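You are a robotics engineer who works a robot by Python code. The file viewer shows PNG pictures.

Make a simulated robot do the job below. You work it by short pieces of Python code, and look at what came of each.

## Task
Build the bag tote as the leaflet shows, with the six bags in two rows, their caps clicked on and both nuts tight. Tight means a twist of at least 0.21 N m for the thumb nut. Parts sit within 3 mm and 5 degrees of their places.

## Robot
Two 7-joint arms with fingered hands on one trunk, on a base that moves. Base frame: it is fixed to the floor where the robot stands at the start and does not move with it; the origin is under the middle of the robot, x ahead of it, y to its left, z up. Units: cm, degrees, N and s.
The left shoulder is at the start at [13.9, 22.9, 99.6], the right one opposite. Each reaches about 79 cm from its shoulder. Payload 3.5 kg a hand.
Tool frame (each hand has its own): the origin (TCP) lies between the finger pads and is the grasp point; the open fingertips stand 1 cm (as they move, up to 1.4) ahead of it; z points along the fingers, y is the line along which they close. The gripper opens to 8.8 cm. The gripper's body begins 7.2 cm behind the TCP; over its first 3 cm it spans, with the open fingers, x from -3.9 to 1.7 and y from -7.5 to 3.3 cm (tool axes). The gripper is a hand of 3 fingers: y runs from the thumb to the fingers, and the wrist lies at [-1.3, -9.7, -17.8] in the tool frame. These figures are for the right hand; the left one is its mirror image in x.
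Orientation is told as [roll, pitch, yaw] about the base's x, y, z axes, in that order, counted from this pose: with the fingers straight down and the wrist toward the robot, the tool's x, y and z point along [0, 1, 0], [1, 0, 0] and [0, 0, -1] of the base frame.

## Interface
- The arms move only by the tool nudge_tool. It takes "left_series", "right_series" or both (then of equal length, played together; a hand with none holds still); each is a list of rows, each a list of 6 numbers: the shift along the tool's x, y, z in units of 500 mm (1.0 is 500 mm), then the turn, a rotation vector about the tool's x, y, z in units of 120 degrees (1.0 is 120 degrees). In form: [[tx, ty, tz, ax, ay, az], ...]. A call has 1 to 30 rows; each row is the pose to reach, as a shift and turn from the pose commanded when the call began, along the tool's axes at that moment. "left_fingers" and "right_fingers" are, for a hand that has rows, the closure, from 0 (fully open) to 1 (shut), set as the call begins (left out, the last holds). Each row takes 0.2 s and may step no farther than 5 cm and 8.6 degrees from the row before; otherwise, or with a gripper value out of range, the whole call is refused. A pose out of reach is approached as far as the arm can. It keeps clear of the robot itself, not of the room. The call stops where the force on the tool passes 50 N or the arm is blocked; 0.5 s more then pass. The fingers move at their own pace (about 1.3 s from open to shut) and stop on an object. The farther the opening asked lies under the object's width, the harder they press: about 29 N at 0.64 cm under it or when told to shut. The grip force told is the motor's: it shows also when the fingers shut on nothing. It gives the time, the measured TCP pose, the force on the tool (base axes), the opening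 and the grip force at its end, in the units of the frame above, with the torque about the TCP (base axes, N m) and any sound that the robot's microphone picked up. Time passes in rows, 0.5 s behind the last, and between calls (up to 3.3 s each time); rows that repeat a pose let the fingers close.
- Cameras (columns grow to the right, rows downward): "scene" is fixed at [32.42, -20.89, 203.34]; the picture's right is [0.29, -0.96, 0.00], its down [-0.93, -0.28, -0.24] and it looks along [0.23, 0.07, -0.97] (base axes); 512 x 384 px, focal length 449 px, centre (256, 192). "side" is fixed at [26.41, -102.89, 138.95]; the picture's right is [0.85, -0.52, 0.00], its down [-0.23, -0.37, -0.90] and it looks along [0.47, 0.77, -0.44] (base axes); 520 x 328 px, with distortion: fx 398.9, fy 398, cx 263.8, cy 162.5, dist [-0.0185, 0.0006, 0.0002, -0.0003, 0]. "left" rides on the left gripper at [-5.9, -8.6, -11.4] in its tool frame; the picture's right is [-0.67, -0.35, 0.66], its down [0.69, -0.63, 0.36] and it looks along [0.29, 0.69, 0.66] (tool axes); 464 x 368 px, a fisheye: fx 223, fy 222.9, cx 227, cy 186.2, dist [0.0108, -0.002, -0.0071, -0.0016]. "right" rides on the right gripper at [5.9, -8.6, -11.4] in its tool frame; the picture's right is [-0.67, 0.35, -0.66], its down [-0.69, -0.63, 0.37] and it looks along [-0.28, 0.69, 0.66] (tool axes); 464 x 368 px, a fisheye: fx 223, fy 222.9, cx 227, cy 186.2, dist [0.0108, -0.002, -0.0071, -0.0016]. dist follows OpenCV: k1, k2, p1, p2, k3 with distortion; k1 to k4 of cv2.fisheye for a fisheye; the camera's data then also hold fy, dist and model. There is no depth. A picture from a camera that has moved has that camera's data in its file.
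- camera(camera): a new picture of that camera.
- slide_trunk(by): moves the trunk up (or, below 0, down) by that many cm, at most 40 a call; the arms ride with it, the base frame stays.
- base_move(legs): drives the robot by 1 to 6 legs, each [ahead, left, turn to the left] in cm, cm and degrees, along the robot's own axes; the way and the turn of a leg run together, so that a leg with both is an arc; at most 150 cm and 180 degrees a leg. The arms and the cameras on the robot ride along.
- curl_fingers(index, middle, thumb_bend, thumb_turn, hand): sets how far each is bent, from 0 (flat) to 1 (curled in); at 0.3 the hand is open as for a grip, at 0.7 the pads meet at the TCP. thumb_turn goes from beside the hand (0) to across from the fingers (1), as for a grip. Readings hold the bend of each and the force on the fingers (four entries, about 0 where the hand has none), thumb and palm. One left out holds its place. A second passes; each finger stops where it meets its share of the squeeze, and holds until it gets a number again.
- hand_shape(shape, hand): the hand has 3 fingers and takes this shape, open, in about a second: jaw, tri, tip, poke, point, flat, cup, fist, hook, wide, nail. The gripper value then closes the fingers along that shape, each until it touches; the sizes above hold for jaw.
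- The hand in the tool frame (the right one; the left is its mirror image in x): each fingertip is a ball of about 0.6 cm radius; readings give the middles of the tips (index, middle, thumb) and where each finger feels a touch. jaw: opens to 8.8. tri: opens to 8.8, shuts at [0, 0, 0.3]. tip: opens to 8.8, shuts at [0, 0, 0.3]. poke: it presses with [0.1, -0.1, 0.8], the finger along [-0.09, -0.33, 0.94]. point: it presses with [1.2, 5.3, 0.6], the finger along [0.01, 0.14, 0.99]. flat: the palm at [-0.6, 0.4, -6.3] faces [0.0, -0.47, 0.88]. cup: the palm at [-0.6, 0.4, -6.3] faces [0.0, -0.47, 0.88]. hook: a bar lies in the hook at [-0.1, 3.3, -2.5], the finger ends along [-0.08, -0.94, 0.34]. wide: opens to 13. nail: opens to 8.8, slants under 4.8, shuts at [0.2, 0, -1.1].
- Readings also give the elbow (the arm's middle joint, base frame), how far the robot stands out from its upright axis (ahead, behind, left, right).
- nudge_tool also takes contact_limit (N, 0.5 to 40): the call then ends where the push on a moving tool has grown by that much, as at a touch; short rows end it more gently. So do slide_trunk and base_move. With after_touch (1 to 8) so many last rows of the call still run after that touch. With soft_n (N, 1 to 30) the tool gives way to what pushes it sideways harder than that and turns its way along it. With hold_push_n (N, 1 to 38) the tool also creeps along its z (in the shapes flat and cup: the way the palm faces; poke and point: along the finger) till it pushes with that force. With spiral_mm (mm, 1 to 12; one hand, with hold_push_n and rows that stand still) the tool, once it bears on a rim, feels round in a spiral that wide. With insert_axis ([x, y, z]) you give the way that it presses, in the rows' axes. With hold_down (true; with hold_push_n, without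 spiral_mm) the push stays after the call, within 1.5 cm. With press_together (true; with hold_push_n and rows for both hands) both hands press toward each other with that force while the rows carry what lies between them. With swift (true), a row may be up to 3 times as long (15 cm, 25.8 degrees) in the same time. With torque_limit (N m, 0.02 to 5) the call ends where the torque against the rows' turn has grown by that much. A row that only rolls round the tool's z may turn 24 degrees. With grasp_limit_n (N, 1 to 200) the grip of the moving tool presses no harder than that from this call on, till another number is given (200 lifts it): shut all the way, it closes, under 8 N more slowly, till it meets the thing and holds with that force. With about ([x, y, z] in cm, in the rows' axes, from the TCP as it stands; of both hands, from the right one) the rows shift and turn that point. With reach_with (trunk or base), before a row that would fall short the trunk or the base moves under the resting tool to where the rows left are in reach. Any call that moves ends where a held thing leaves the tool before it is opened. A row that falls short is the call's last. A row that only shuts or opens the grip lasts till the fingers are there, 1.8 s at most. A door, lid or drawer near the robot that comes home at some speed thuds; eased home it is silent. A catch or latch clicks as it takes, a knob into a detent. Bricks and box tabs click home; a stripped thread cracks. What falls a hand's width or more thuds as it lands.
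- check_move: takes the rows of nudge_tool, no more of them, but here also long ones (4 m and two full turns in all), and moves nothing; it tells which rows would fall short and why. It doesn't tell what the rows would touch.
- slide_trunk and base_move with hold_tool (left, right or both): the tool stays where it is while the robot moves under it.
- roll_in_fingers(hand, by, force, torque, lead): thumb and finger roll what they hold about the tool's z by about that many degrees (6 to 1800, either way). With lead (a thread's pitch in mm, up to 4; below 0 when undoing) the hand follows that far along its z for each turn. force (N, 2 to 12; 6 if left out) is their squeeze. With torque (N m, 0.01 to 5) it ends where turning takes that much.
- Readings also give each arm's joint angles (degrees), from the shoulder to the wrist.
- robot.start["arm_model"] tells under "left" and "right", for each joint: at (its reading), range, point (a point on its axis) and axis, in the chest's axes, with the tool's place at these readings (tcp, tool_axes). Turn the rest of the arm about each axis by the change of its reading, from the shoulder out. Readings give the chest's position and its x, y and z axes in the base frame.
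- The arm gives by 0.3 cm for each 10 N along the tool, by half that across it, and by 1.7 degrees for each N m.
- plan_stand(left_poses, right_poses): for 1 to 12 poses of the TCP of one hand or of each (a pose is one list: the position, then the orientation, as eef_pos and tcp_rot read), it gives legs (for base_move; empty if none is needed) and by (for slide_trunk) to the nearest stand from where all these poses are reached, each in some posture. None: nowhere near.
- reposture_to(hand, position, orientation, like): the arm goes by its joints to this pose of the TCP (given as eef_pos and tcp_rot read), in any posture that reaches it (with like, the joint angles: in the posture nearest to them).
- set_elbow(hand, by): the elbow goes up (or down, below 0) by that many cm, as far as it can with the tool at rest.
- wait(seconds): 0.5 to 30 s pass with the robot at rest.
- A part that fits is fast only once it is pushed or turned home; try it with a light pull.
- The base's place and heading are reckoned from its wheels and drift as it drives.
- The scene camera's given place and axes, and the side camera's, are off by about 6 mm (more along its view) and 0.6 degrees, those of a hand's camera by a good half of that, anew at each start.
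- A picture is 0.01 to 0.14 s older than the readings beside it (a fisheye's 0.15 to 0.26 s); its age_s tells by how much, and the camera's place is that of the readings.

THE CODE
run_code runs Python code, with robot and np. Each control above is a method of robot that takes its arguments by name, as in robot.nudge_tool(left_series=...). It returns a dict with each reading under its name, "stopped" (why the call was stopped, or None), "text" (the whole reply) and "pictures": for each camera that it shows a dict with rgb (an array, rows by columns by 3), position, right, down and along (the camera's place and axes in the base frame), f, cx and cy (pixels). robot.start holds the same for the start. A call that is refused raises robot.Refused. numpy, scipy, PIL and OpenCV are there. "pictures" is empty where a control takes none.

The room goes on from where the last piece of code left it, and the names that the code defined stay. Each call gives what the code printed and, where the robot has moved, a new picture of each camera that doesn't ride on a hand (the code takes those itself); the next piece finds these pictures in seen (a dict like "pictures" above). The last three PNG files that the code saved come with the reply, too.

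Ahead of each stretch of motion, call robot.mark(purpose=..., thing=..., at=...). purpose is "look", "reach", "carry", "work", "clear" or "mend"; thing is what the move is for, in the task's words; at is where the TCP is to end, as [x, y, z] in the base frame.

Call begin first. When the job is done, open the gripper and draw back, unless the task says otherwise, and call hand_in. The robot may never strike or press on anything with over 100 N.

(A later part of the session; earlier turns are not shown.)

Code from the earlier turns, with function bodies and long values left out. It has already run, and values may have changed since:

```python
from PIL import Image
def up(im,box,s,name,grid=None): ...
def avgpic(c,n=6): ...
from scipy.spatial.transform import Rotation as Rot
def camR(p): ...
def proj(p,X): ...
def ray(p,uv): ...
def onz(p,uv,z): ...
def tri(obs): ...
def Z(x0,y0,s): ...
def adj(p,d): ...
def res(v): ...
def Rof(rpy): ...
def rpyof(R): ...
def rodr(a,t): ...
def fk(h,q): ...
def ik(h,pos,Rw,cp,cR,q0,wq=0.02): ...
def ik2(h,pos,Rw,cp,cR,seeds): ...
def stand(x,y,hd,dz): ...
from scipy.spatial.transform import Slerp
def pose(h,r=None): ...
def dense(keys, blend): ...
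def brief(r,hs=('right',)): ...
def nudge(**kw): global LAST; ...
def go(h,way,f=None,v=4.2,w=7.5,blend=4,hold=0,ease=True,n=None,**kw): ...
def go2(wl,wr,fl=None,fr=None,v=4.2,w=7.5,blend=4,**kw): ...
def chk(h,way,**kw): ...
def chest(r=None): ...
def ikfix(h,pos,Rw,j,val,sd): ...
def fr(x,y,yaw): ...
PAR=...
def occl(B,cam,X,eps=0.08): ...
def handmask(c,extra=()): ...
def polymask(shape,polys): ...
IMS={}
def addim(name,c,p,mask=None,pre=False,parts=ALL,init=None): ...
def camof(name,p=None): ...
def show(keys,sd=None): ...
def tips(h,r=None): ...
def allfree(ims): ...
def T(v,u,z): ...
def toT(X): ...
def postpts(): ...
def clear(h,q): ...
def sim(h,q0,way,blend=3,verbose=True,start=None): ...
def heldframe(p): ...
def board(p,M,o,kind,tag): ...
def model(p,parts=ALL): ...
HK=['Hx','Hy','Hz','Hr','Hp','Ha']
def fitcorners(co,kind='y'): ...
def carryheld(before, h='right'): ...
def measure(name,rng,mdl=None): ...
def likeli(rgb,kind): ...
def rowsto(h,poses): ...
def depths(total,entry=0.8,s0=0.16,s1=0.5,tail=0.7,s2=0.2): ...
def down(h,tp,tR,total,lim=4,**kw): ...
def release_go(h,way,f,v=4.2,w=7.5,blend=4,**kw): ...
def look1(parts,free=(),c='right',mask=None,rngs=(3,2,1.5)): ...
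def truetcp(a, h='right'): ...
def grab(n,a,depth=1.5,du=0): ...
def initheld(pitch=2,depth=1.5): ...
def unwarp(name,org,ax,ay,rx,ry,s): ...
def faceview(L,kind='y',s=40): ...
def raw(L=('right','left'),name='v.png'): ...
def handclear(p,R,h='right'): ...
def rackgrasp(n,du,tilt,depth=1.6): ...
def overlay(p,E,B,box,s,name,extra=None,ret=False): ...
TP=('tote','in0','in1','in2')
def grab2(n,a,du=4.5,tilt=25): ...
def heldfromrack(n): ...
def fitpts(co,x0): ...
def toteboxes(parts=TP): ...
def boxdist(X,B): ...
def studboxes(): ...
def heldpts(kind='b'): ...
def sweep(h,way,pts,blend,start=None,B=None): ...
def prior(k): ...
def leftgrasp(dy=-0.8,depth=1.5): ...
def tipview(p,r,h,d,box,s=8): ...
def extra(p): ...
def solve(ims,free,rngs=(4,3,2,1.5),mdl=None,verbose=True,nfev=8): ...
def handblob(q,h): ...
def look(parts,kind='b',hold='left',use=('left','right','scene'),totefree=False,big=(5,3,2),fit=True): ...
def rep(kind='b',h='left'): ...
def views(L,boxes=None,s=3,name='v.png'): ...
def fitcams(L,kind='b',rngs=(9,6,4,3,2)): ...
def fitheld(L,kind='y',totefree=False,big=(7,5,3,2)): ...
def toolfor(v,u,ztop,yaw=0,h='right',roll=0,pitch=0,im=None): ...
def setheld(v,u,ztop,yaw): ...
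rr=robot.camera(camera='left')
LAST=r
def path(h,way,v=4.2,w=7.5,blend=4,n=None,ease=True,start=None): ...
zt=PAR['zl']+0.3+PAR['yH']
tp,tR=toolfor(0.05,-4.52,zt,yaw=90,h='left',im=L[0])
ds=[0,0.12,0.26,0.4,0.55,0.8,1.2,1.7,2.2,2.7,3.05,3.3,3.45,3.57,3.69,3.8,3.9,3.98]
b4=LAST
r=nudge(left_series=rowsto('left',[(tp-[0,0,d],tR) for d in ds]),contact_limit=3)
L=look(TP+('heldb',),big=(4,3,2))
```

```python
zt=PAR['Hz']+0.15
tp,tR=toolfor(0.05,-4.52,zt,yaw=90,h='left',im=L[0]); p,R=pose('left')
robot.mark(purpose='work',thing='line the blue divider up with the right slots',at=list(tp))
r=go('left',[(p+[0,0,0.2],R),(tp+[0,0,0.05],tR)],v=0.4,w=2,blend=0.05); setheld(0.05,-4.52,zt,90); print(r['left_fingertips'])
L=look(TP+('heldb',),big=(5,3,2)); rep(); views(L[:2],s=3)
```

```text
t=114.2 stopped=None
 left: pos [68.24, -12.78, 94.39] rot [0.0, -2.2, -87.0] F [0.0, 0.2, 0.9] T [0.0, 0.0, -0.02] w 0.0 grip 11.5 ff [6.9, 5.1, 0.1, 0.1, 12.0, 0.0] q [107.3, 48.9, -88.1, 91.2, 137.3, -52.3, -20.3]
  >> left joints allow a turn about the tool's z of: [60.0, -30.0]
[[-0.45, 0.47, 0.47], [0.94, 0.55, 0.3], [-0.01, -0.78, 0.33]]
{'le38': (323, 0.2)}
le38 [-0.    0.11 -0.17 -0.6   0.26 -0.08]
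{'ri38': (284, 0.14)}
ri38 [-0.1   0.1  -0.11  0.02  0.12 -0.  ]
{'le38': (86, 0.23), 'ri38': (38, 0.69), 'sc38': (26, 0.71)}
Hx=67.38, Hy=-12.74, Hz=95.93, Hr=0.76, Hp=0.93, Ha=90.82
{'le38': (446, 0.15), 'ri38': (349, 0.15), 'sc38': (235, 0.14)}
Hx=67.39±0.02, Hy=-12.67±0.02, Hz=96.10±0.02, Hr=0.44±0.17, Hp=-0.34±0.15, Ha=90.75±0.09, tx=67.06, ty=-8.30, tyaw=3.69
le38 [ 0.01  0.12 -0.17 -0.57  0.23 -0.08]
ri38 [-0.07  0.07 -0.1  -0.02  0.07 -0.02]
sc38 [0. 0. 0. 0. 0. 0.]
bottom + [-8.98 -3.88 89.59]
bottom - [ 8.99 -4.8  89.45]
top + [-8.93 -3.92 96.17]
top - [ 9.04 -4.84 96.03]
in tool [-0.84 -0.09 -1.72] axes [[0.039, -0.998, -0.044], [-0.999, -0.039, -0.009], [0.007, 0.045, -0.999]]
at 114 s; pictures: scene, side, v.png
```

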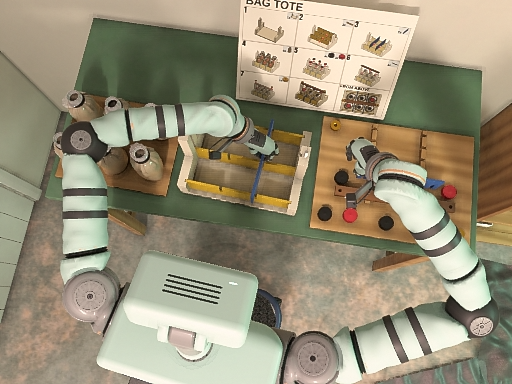

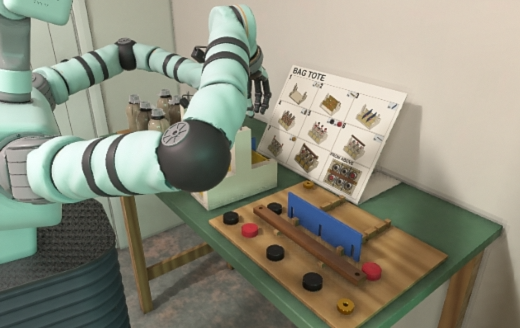

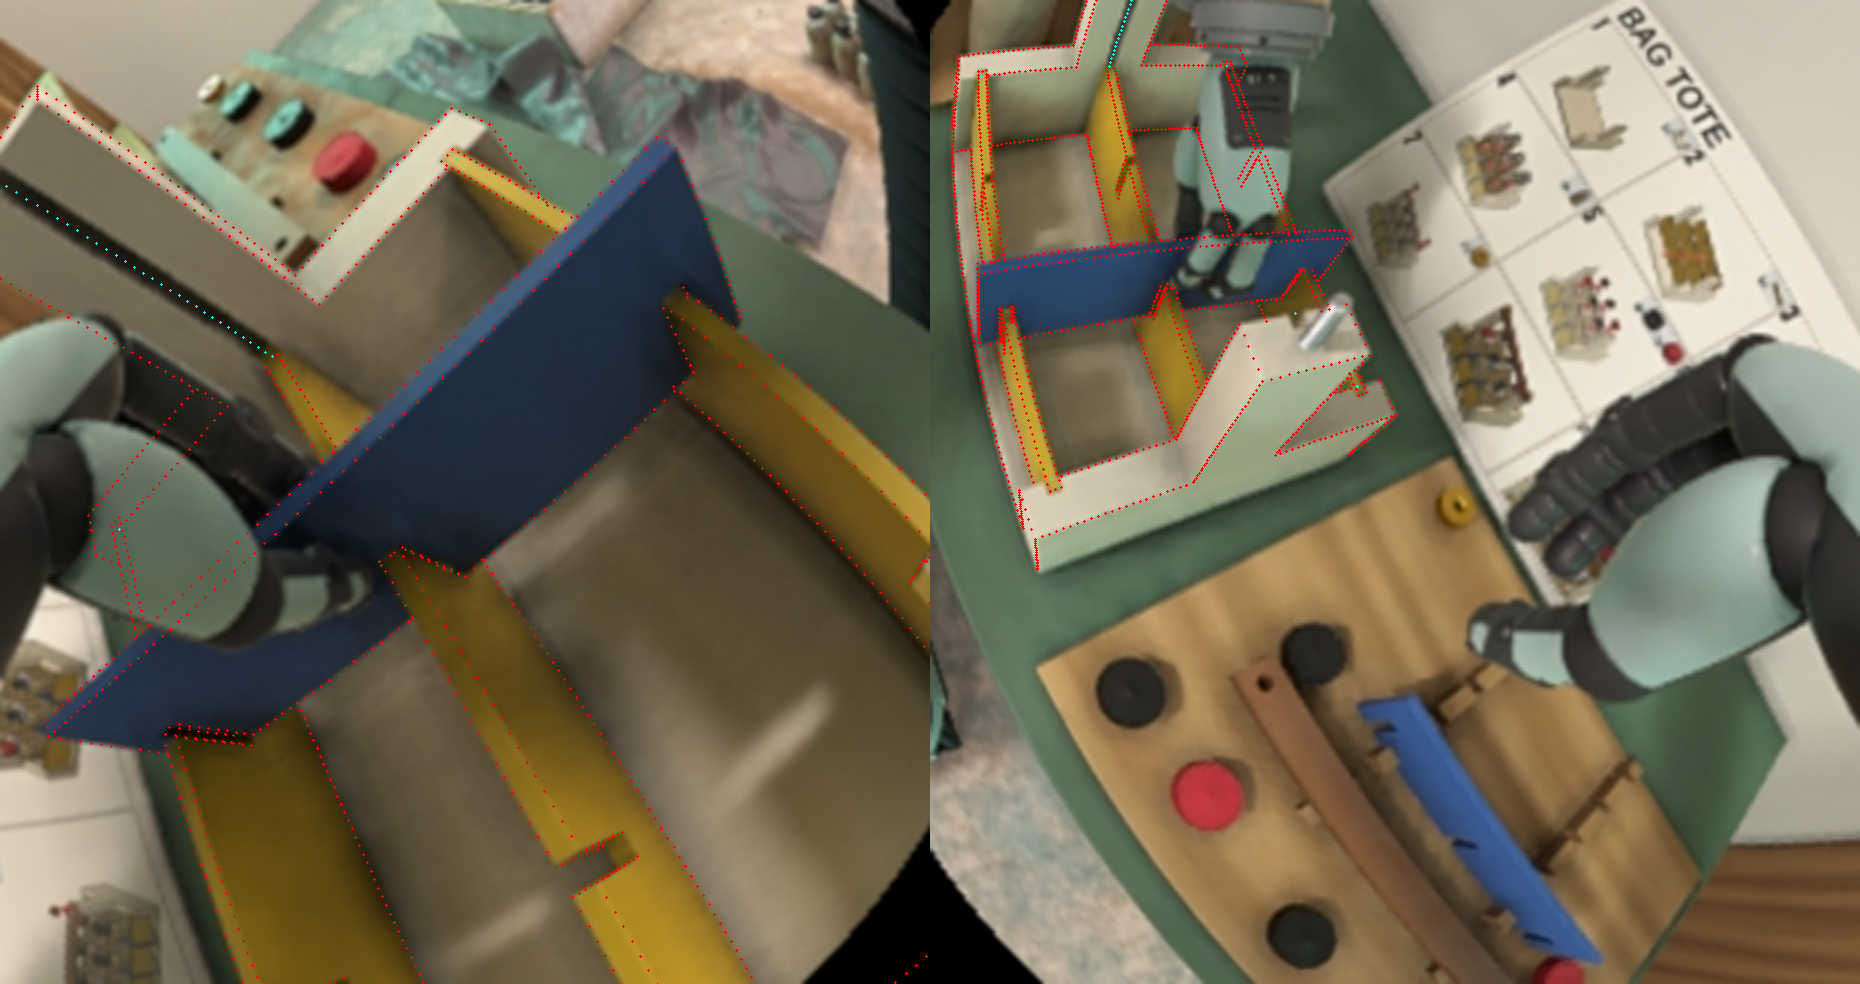

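```python
zt=96.15
tp,tR=toolfor(0.05,-4.52,zt,yaw=90,h='left',im=L[0])
r=go('left',[(tp,tR)],v=0.4,w=2,hold=1); setheld(0.05,-4.52,zt,90); print(r['left_fingertips'])
L=look(TP+('heldb',),big=(5,3,2)); rep()
def slotview(L,u0,s=60):
    M,o=fr(PAR['tx'],PAR['ty'],PAR['tyaw']); rows=[]
    for nm in L:
        t=[]
        for v in(9,0,-9):
            im=unwarp(nm,T(v,u0,PAR['zl']),-M[:,1],M[:,0],(-2.5,2.5),(-1.5,1.5),s)
            for x in(-0.355,0.355): im[::5,int((x+2.5)*s)]=(0,255,255)
            for y in(-0.29,0.29): im[int((y+1.5)*s),::5]=(0,255,255)
            t.append(im)
        rows.append(np.hstack(t))
    Image.fromarray(np.clip((np.vstack(rows)/255.)**0.7*255,0,255).astype(np.uint8)).save('s.png')
slotview(L,-4.5,90); views(L[:2])
```

```text
t=115.5 stopped=None
 left: pos [68.11, -12.94, 94.42] rot [0.5, -2.4, -84.3] F [0.4, -0.3, -0.3] T [-0.01, 0.01, 0.01] w 0.0 grip 11.7 ff [6.4, 5.1, 0.1, 0.0, 11.6, 0.0] q [108.3, 49.5, -89.5, 93.0, 134.3, -49.1, -17.0]
  >> left joints allow a turn about the tool's z of: [70.0, -30.0]
[[-0.61, 0.53, 0.37], [0.94, 0.55, 0.3], [-0.01, -0.78, 0.33]]
{'le39': (316, 0.19)}
le39 [-0.01  0.23 -0.28 -0.1   0.12  0.16]
{'ri39': (277, 0.14)}
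ri39 [-0.11  0.11 -0.15  0.03  0.15  0.  ]
{'le39': (87, 0.24), 'ri39': (31, 0.63), 'sc39': (25, 0.52)}
Hx=67.30, Hy=-12.95, Hz=96.02, Hr=-0.92, Hp=0.54, Ha=93.02
{'le39': (439, 0.17), 'ri39': (352, 0.14), 'sc39': (233, 0.14)}
Hx=67.32±0.02, Hy=-12.89±0.02, Hz=96.20±0.02, Hr=-1.34±0.17, Hp=-0.77±0.16, Ha=92.95±0.09, tx=67.06, ty=-8.30, tyaw=3.69
le39 [-0.    0.23 -0.28 -0.12  0.08  0.16]
ri39 [-0.06  0.07 -0.15 -0.04  0.08 -0.01]
sc39 [0. 0. 0. 0. 0. 0.]
bottom + [-8.88 -4.39 89.41]
bottom - [ 9.12 -4.63 89.83]
top + [-9.03 -4.47 95.99]
top - [ 8.96 -4.71 96.41]
in tool [-0.77 -0.06 -1.79] axes [[0.048, -0.997, -0.055], [-0.999, -0.049, 0.013], [-0.015, 0.054, -0.998]]
at 116 s; pictures: scene, side, s.png, v.png
```

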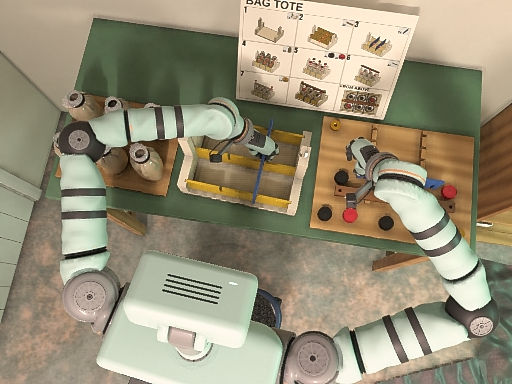

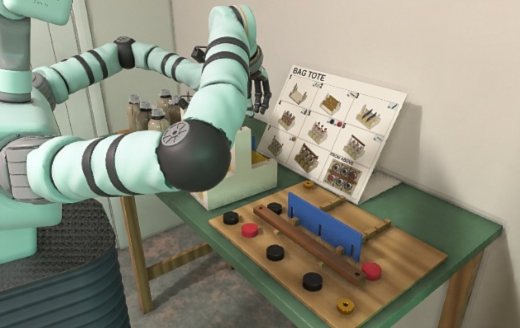

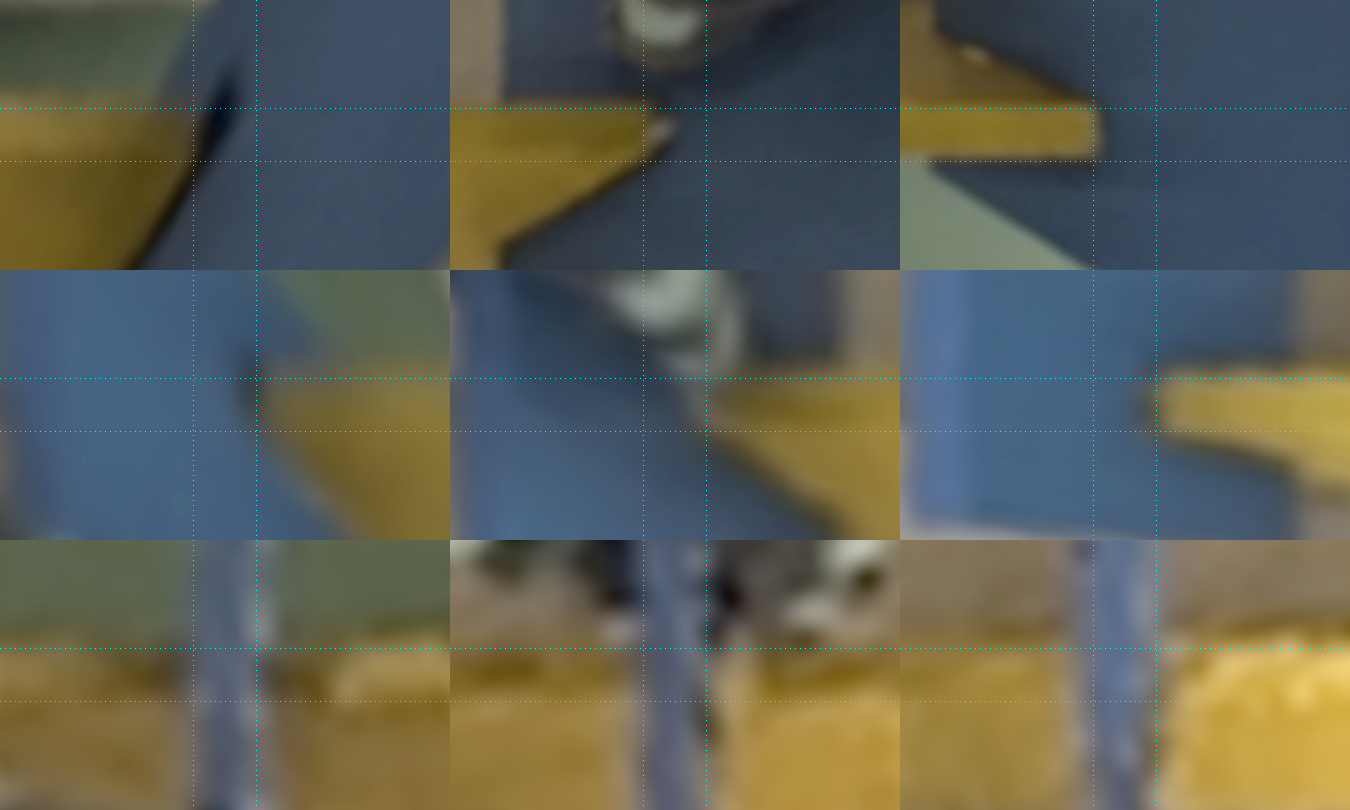

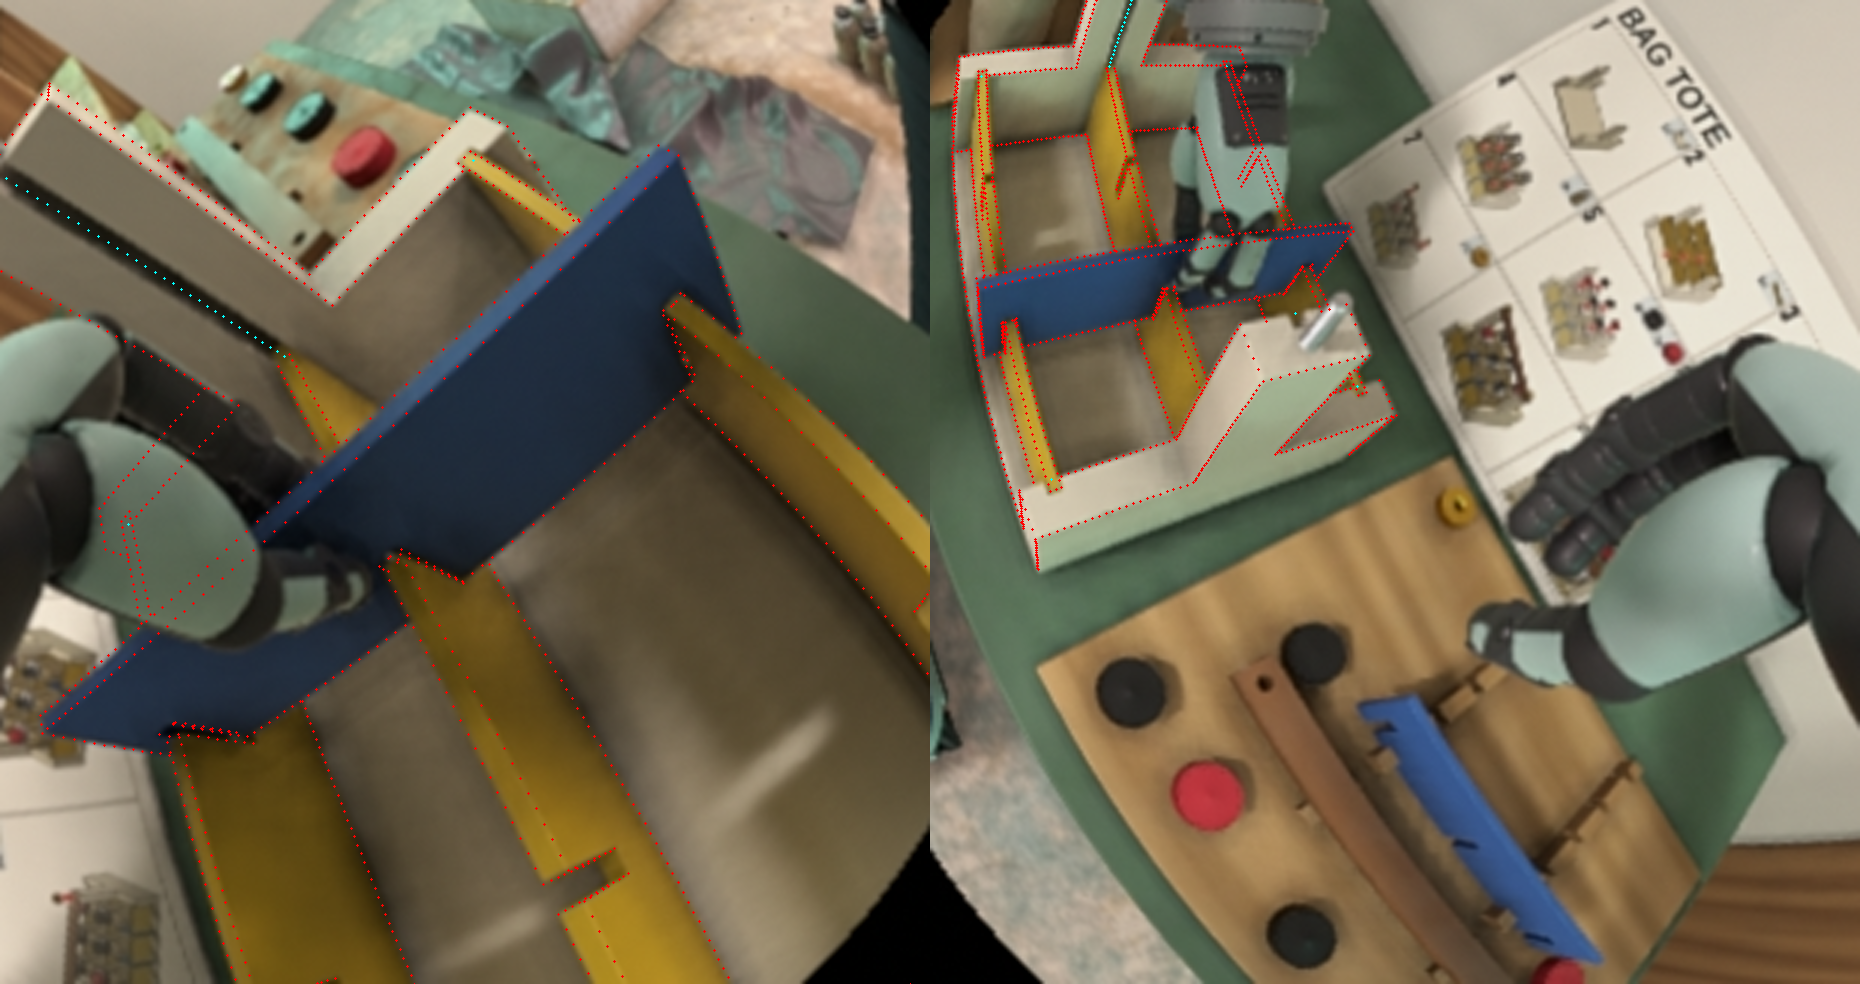

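```python
tp,tR=toolfor(0.03,-4.53,96.2,yaw=90,h='left',im=L[0],roll=-0.5)
ds=[0,0,0.06,0.14,0.22,0.3,0.38,0.46,0.54,0.62,0.68,0.7]
robot.mark(purpose='work',thing='slide the first blue divider into the right slots',at=list(tp-[0,0,0.7]))
r=nudge(left_series=rowsto('left',[(tp-[0,0,d],tR) for d in ds]),contact_limit=2.5); setheld(0.05,-4.52,95.7,90); print(r['left_fingertips'],r.get('left_touch'))
L=look(TP+('heldb',),big=(5,3,2)); rep(); slotview(L,-4.5,90); views(L[:2])
```

```text
t=117.8 stopped=stopped in row 9 (left hand): the force on the tool changed by as much as was asked; the commanded pose now lies on the row's line, as far along as the tool got
 left: pos [68.18, -12.96, 94.19] rot [-0.5, -3.1, -83.5] F [-1.4, 1.2, 1.7] T [0.0, -0.03, -0.03] w 0.08 grip 12.0 ff [7.2, 5.5, 0.0, 0.0, 13.0, 0.0] q [107.4, 49.7, -89.1, 92.8, 134.7, -48.9, -17.0]
  >> left joints allow a turn about the tool's z of: [70.0, -30.0] | stopped in row 9 (left hand): the force on the tool changed by as much as was asked; the commanded pose now lies on the row's line, as far along as the tool got
[[-0.52, 0.45, 0.28], [0.94, 0.55, 0.3], [0.04, -0.72, 0.27]] [[-0.42, 0.16, 0.28], [0.87, 0.1, 0.29], [-0.04, -0.42, 0.3]]
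{'le40': (308, 0.18)}
le40 [ 0.03  0.34 -0.2  -0.06  0.17  0.12]
{'ri40': (281, 0.12)}
ri40 [-0.1   0.1  -0.13  0.02  0.14 -0.  ]
{'le40': (90, 0.27), 'ri40': (29, 0.71), 'sc40': (25, 0.54)}
Hx=67.41, Hy=-12.92, Hz=95.83, Hr=0.24, Hp=-0.40, Ha=94.27
{'le40': (444, 0.16), 'ri40': (339, 0.13), 'sc40': (231, 0.15)}
Hx=67.43±0.02, Hy=-12.85±0.02, Hz=95.98±0.02, Hr=-0.08±0.18, Hp=-1.61±0.17, Ha=94.24±0.10, tx=67.06, ty=-8.30, tyaw=3.69
le40 [ 0.04  0.34 -0.2  -0.09  0.13  0.13]
ri40 [-0.05  0.06 -0.13 -0.05  0.06 -0.01]
sc40 [0. 0. 0. 0. 0. 0.]
bottom + [-8.91 -4.47 89.39]
bottom - [ 9.09 -4.3  89.42]
top + [-8.92 -4.65 95.97]
top - [ 9.08 -4.48 95.99]
in tool [-0.75 -0.09 -1.79] axes [[0.039, -0.996, -0.082], [-0.999, -0.039, 0.008], [-0.011, 0.082, -0.997]]
at 118 s; pictures: scene, side, s.png, v.png
```

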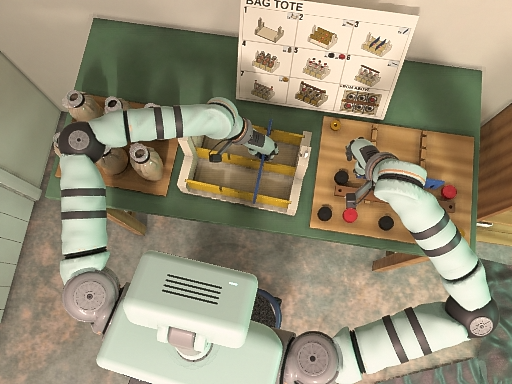

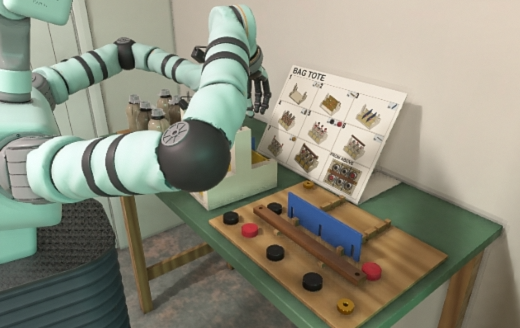

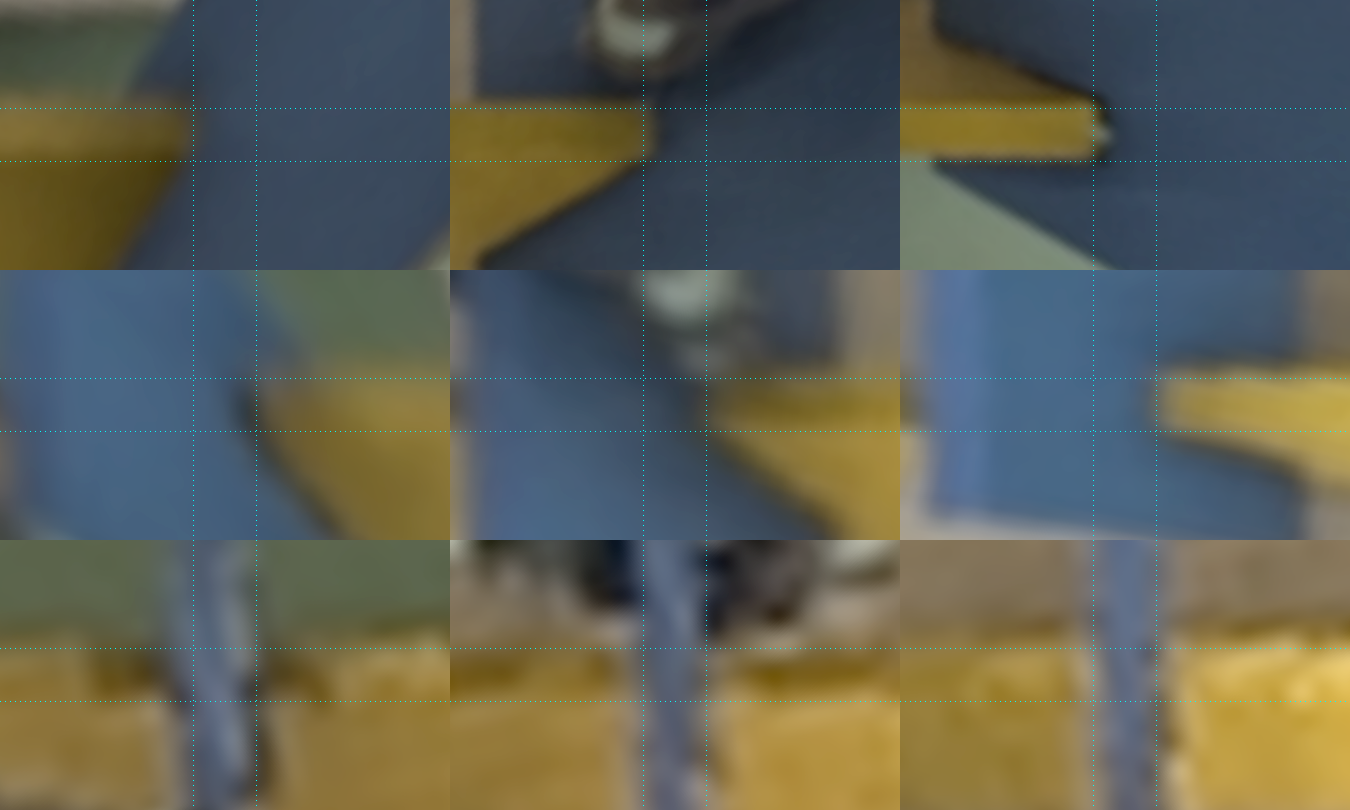

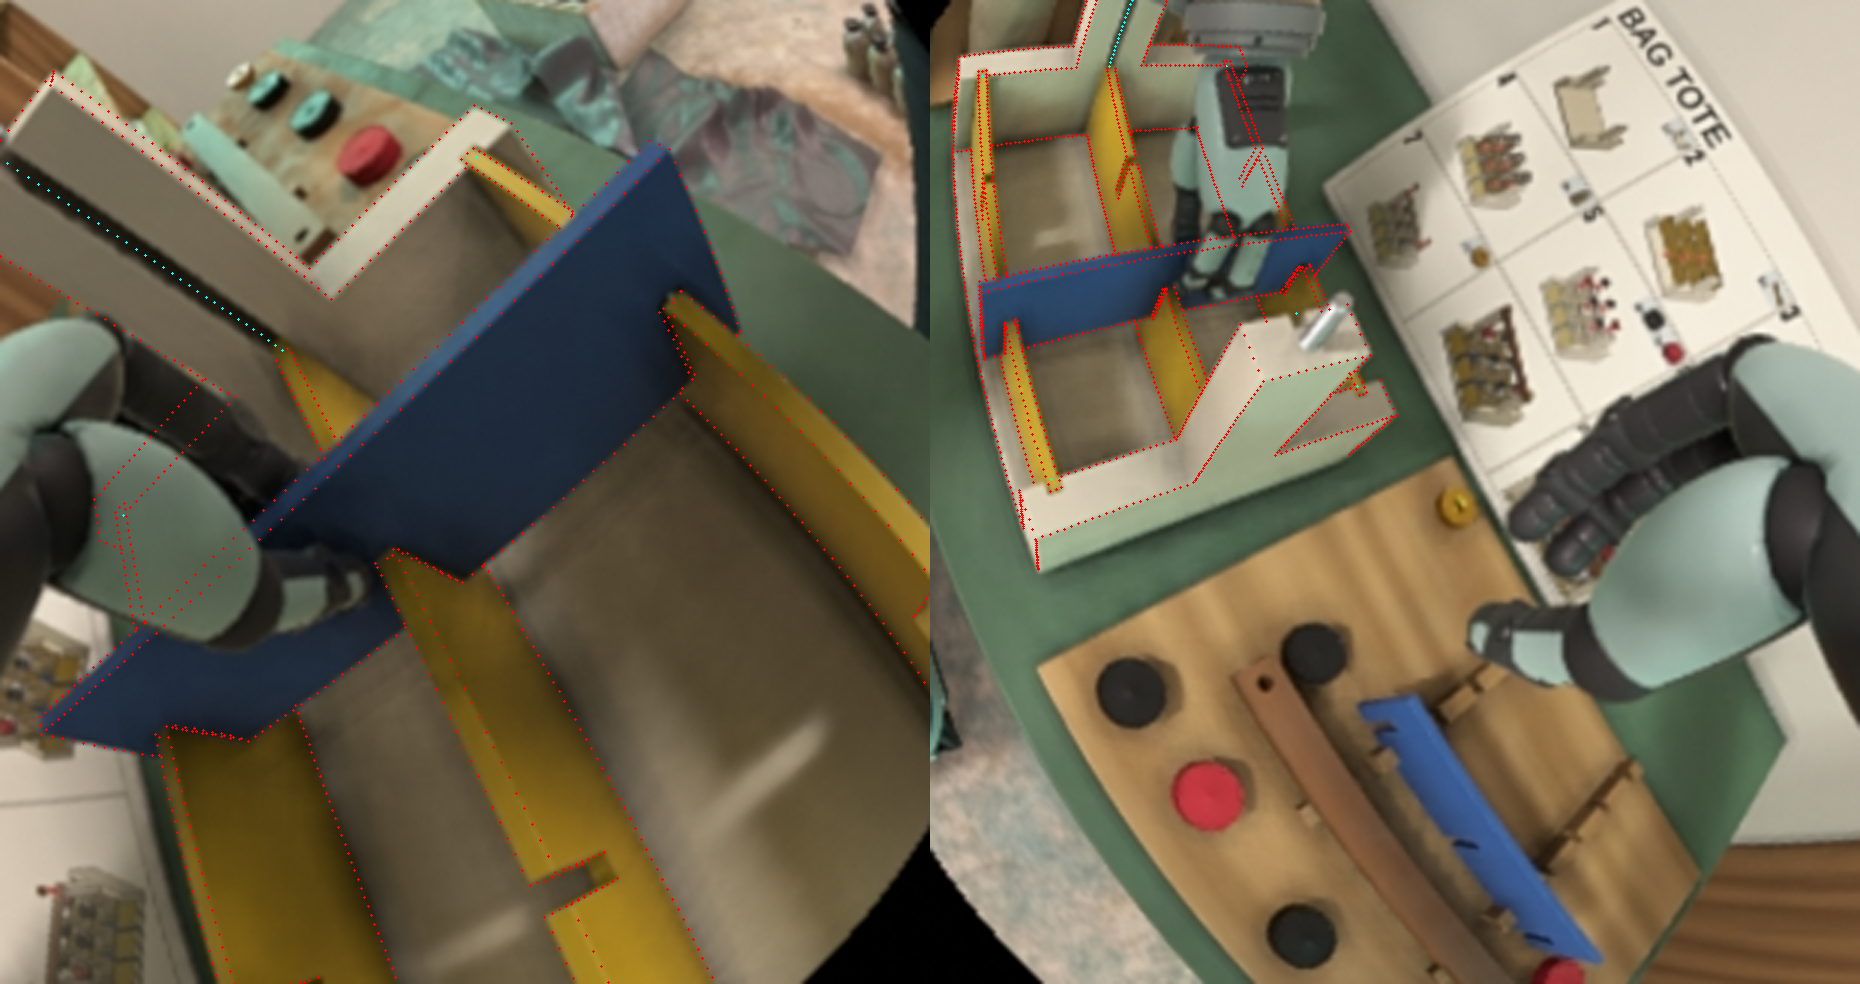

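```python
def wiggle(h,seq,push=2.5,piv=None,**kw):
    p,R=pose(h); M,o=fr(0,0,PAR['tyaw']); ps=[]
    for dv,du,da in seq:
        D=Rot.from_euler('z',da,degrees=True).as_matrix(); ps.append((p+M@[dv,du,0],D@R))
    return nudge(**{h+'_series':rowsto(h,ps)},hold_push_n=push,**kw)
robot.mark(purpose='work',thing='work the first blue divider into the right slots',at=list(pose('left')[0]-[0,0,0.5]))
seq=[(-.03,-.03,-.2),(-.05,-.06,-.45),(-.05,-.09,-.7),(-.05,-.12,-.9),(-.05,-.14,-1.1),(-.05,-.16,-.9),(-.05,-.16,-.6),(-.05,-.14,-.4),(-.05,-.11,-.5),(-.05,-.1,-.6)]
r=wiggle('left',seq); print(r['left_fingertips'],r.get('left_touch'))
L=look(TP+('heldb',),big=(5,3,2)); rep(); slotview(L,-4.5,90); views(L[:2])
```

```text
t=119.9 stopped=None
 left: pos [68.15, -12.92, 93.77] rot [-0.6, -3.1, -84.0] F [-0.2, 0.7, 2.4] T [-0.02, 0.03, 0.0] w 0.09 grip 11.6 ff [11.6, 4.8, 0.1, 0.0, 12.8, 0.0] q [107.0, 49.2, -88.8, 92.3, 134.9, -49.2, -17.6]
  >> left joints allow a turn about the tool's z of: [70.0, -30.0]
[[-0.41, 0.56, 0.3], [0.94, 0.55, 0.3], [0.04, -0.72, 0.27]] [[-0.56, 0.26, 0.5], [0.9, 0.16, 0.44], [0.02, -0.45, 0.31]]
{'le41': (323, 0.26)}
le41 [ 0.05  0.18 -0.35  0.01  0.22  0.23]
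{'ri41': (278, 0.15)}
ri41 [-0.1   0.09 -0.13  0.01  0.12  0.  ]
{'le41': (71, 0.22), 'ri41': (46, 0.4), 'sc41': (27, 0.51)}
Hx=67.43, Hy=-13.20, Hz=96.08, Hr=-0.09, Hp=-2.93, Ha=93.56
{'le41': (417, 0.24), 'ri41': (322, 0.16), 'sc41': (229, 0.17)}
Hx=67.46±0.03, Hy=-13.17±0.02, Hz=96.18±0.03, Hr=0.02±0.24, Hp=-4.46±0.22, Ha=93.71±0.13, tx=67.06, ty=-8.30, tyaw=3.69
le41 [ 0.05  0.17 -0.34 -0.02  0.19  0.23]
ri41 [-0.06  0.05 -0.12 -0.03  0.05 -0.01]
sc41 [0. 0. 0. 0. 0. 0.]
bottom + [-8.91 -4.38 89.62]
bottom - [ 9.09 -4.37 89.61]
top + [-8.91 -4.89 96.18]
top - [ 9.09 -4.88 96.17]
in tool [-0.74  0.31 -2.39] axes [[0.038, -0.991, -0.132], [-0.999, -0.04, 0.008], [-0.013, 0.132, -0.991]]
at 120 s; pictures: scene, side, s.png, v.png
```

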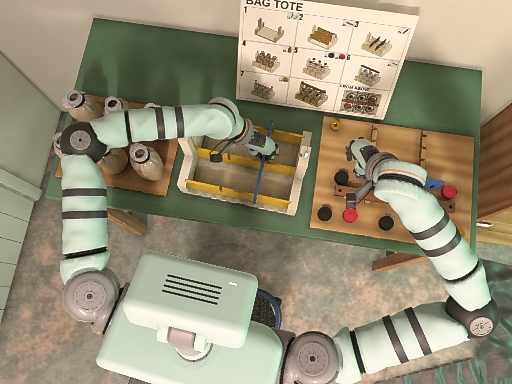

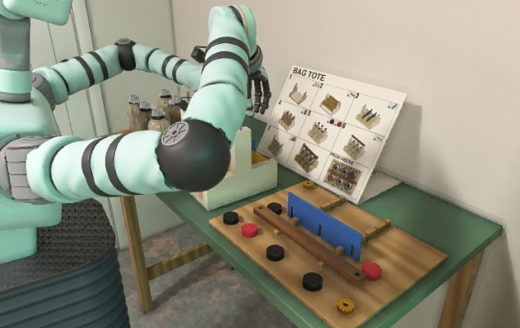

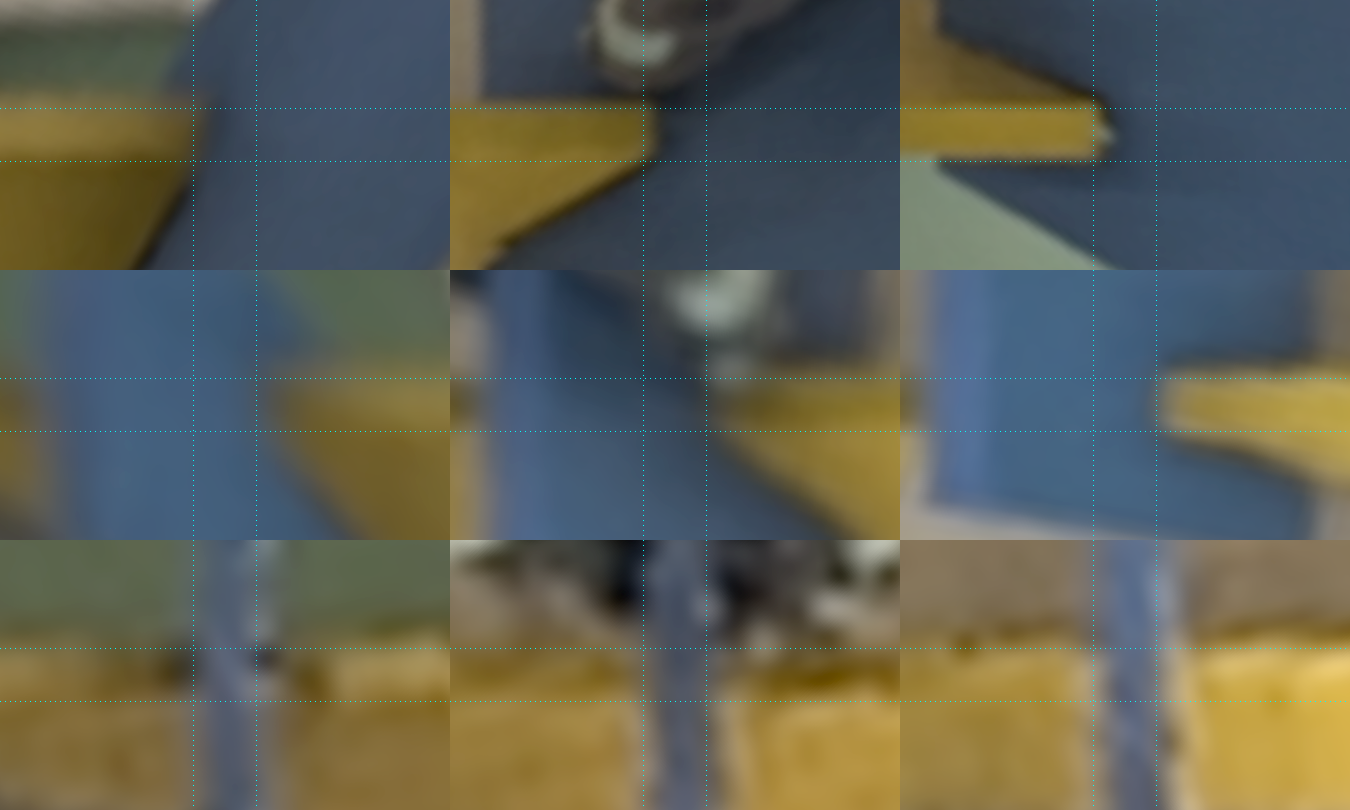

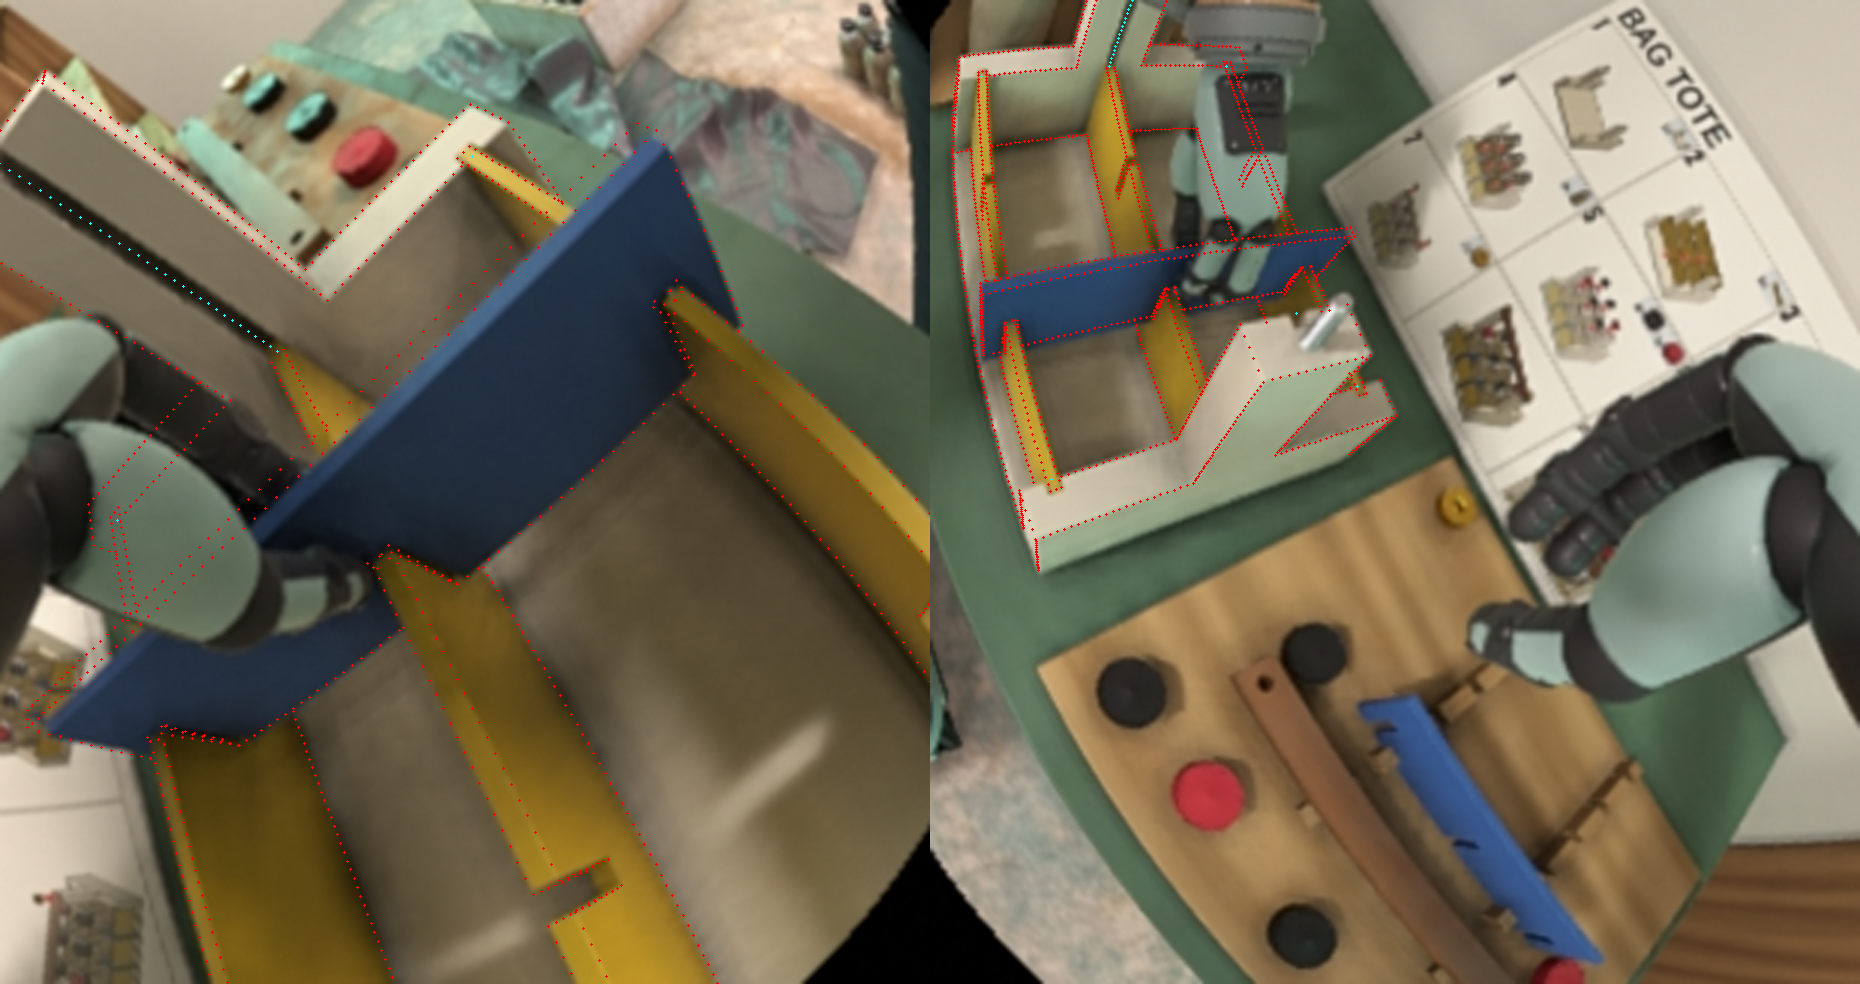

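```python
setheld(0.07,-4.55,95.6,90); PAR['Hp']=-1.5
sd=solve(L,HK+allfree(L),rngs=(2,2,1.5,1.5)); show(HK,sd); rep(); views(L[:2]); faceview(L[:2],'b')
```

```text
{'le41': (432, 0.18), 'ri41': (339, 0.16), 'sc41': (227, 0.16)}
Hx=67.50±0.02, Hy=-12.98±0.02, Hz=95.73±0.02, Hr=1.12±0.16, Hp=-0.72±0.16, Ha=93.49±0.11
bottom + [-8.99 -4.58 89.33]
bottom - [ 9.01 -4.64 88.98]
top + [-8.86 -4.67 95.91]
top - [ 9.14 -4.73 95.55]
in tool [-0.68  0.1  -1.95] axes [[0.043, -0.997, -0.067], [-0.999, -0.042, -0.011], [0.009, 0.068, -0.998]]
at 120 s; pictures: v.png, f.png
```

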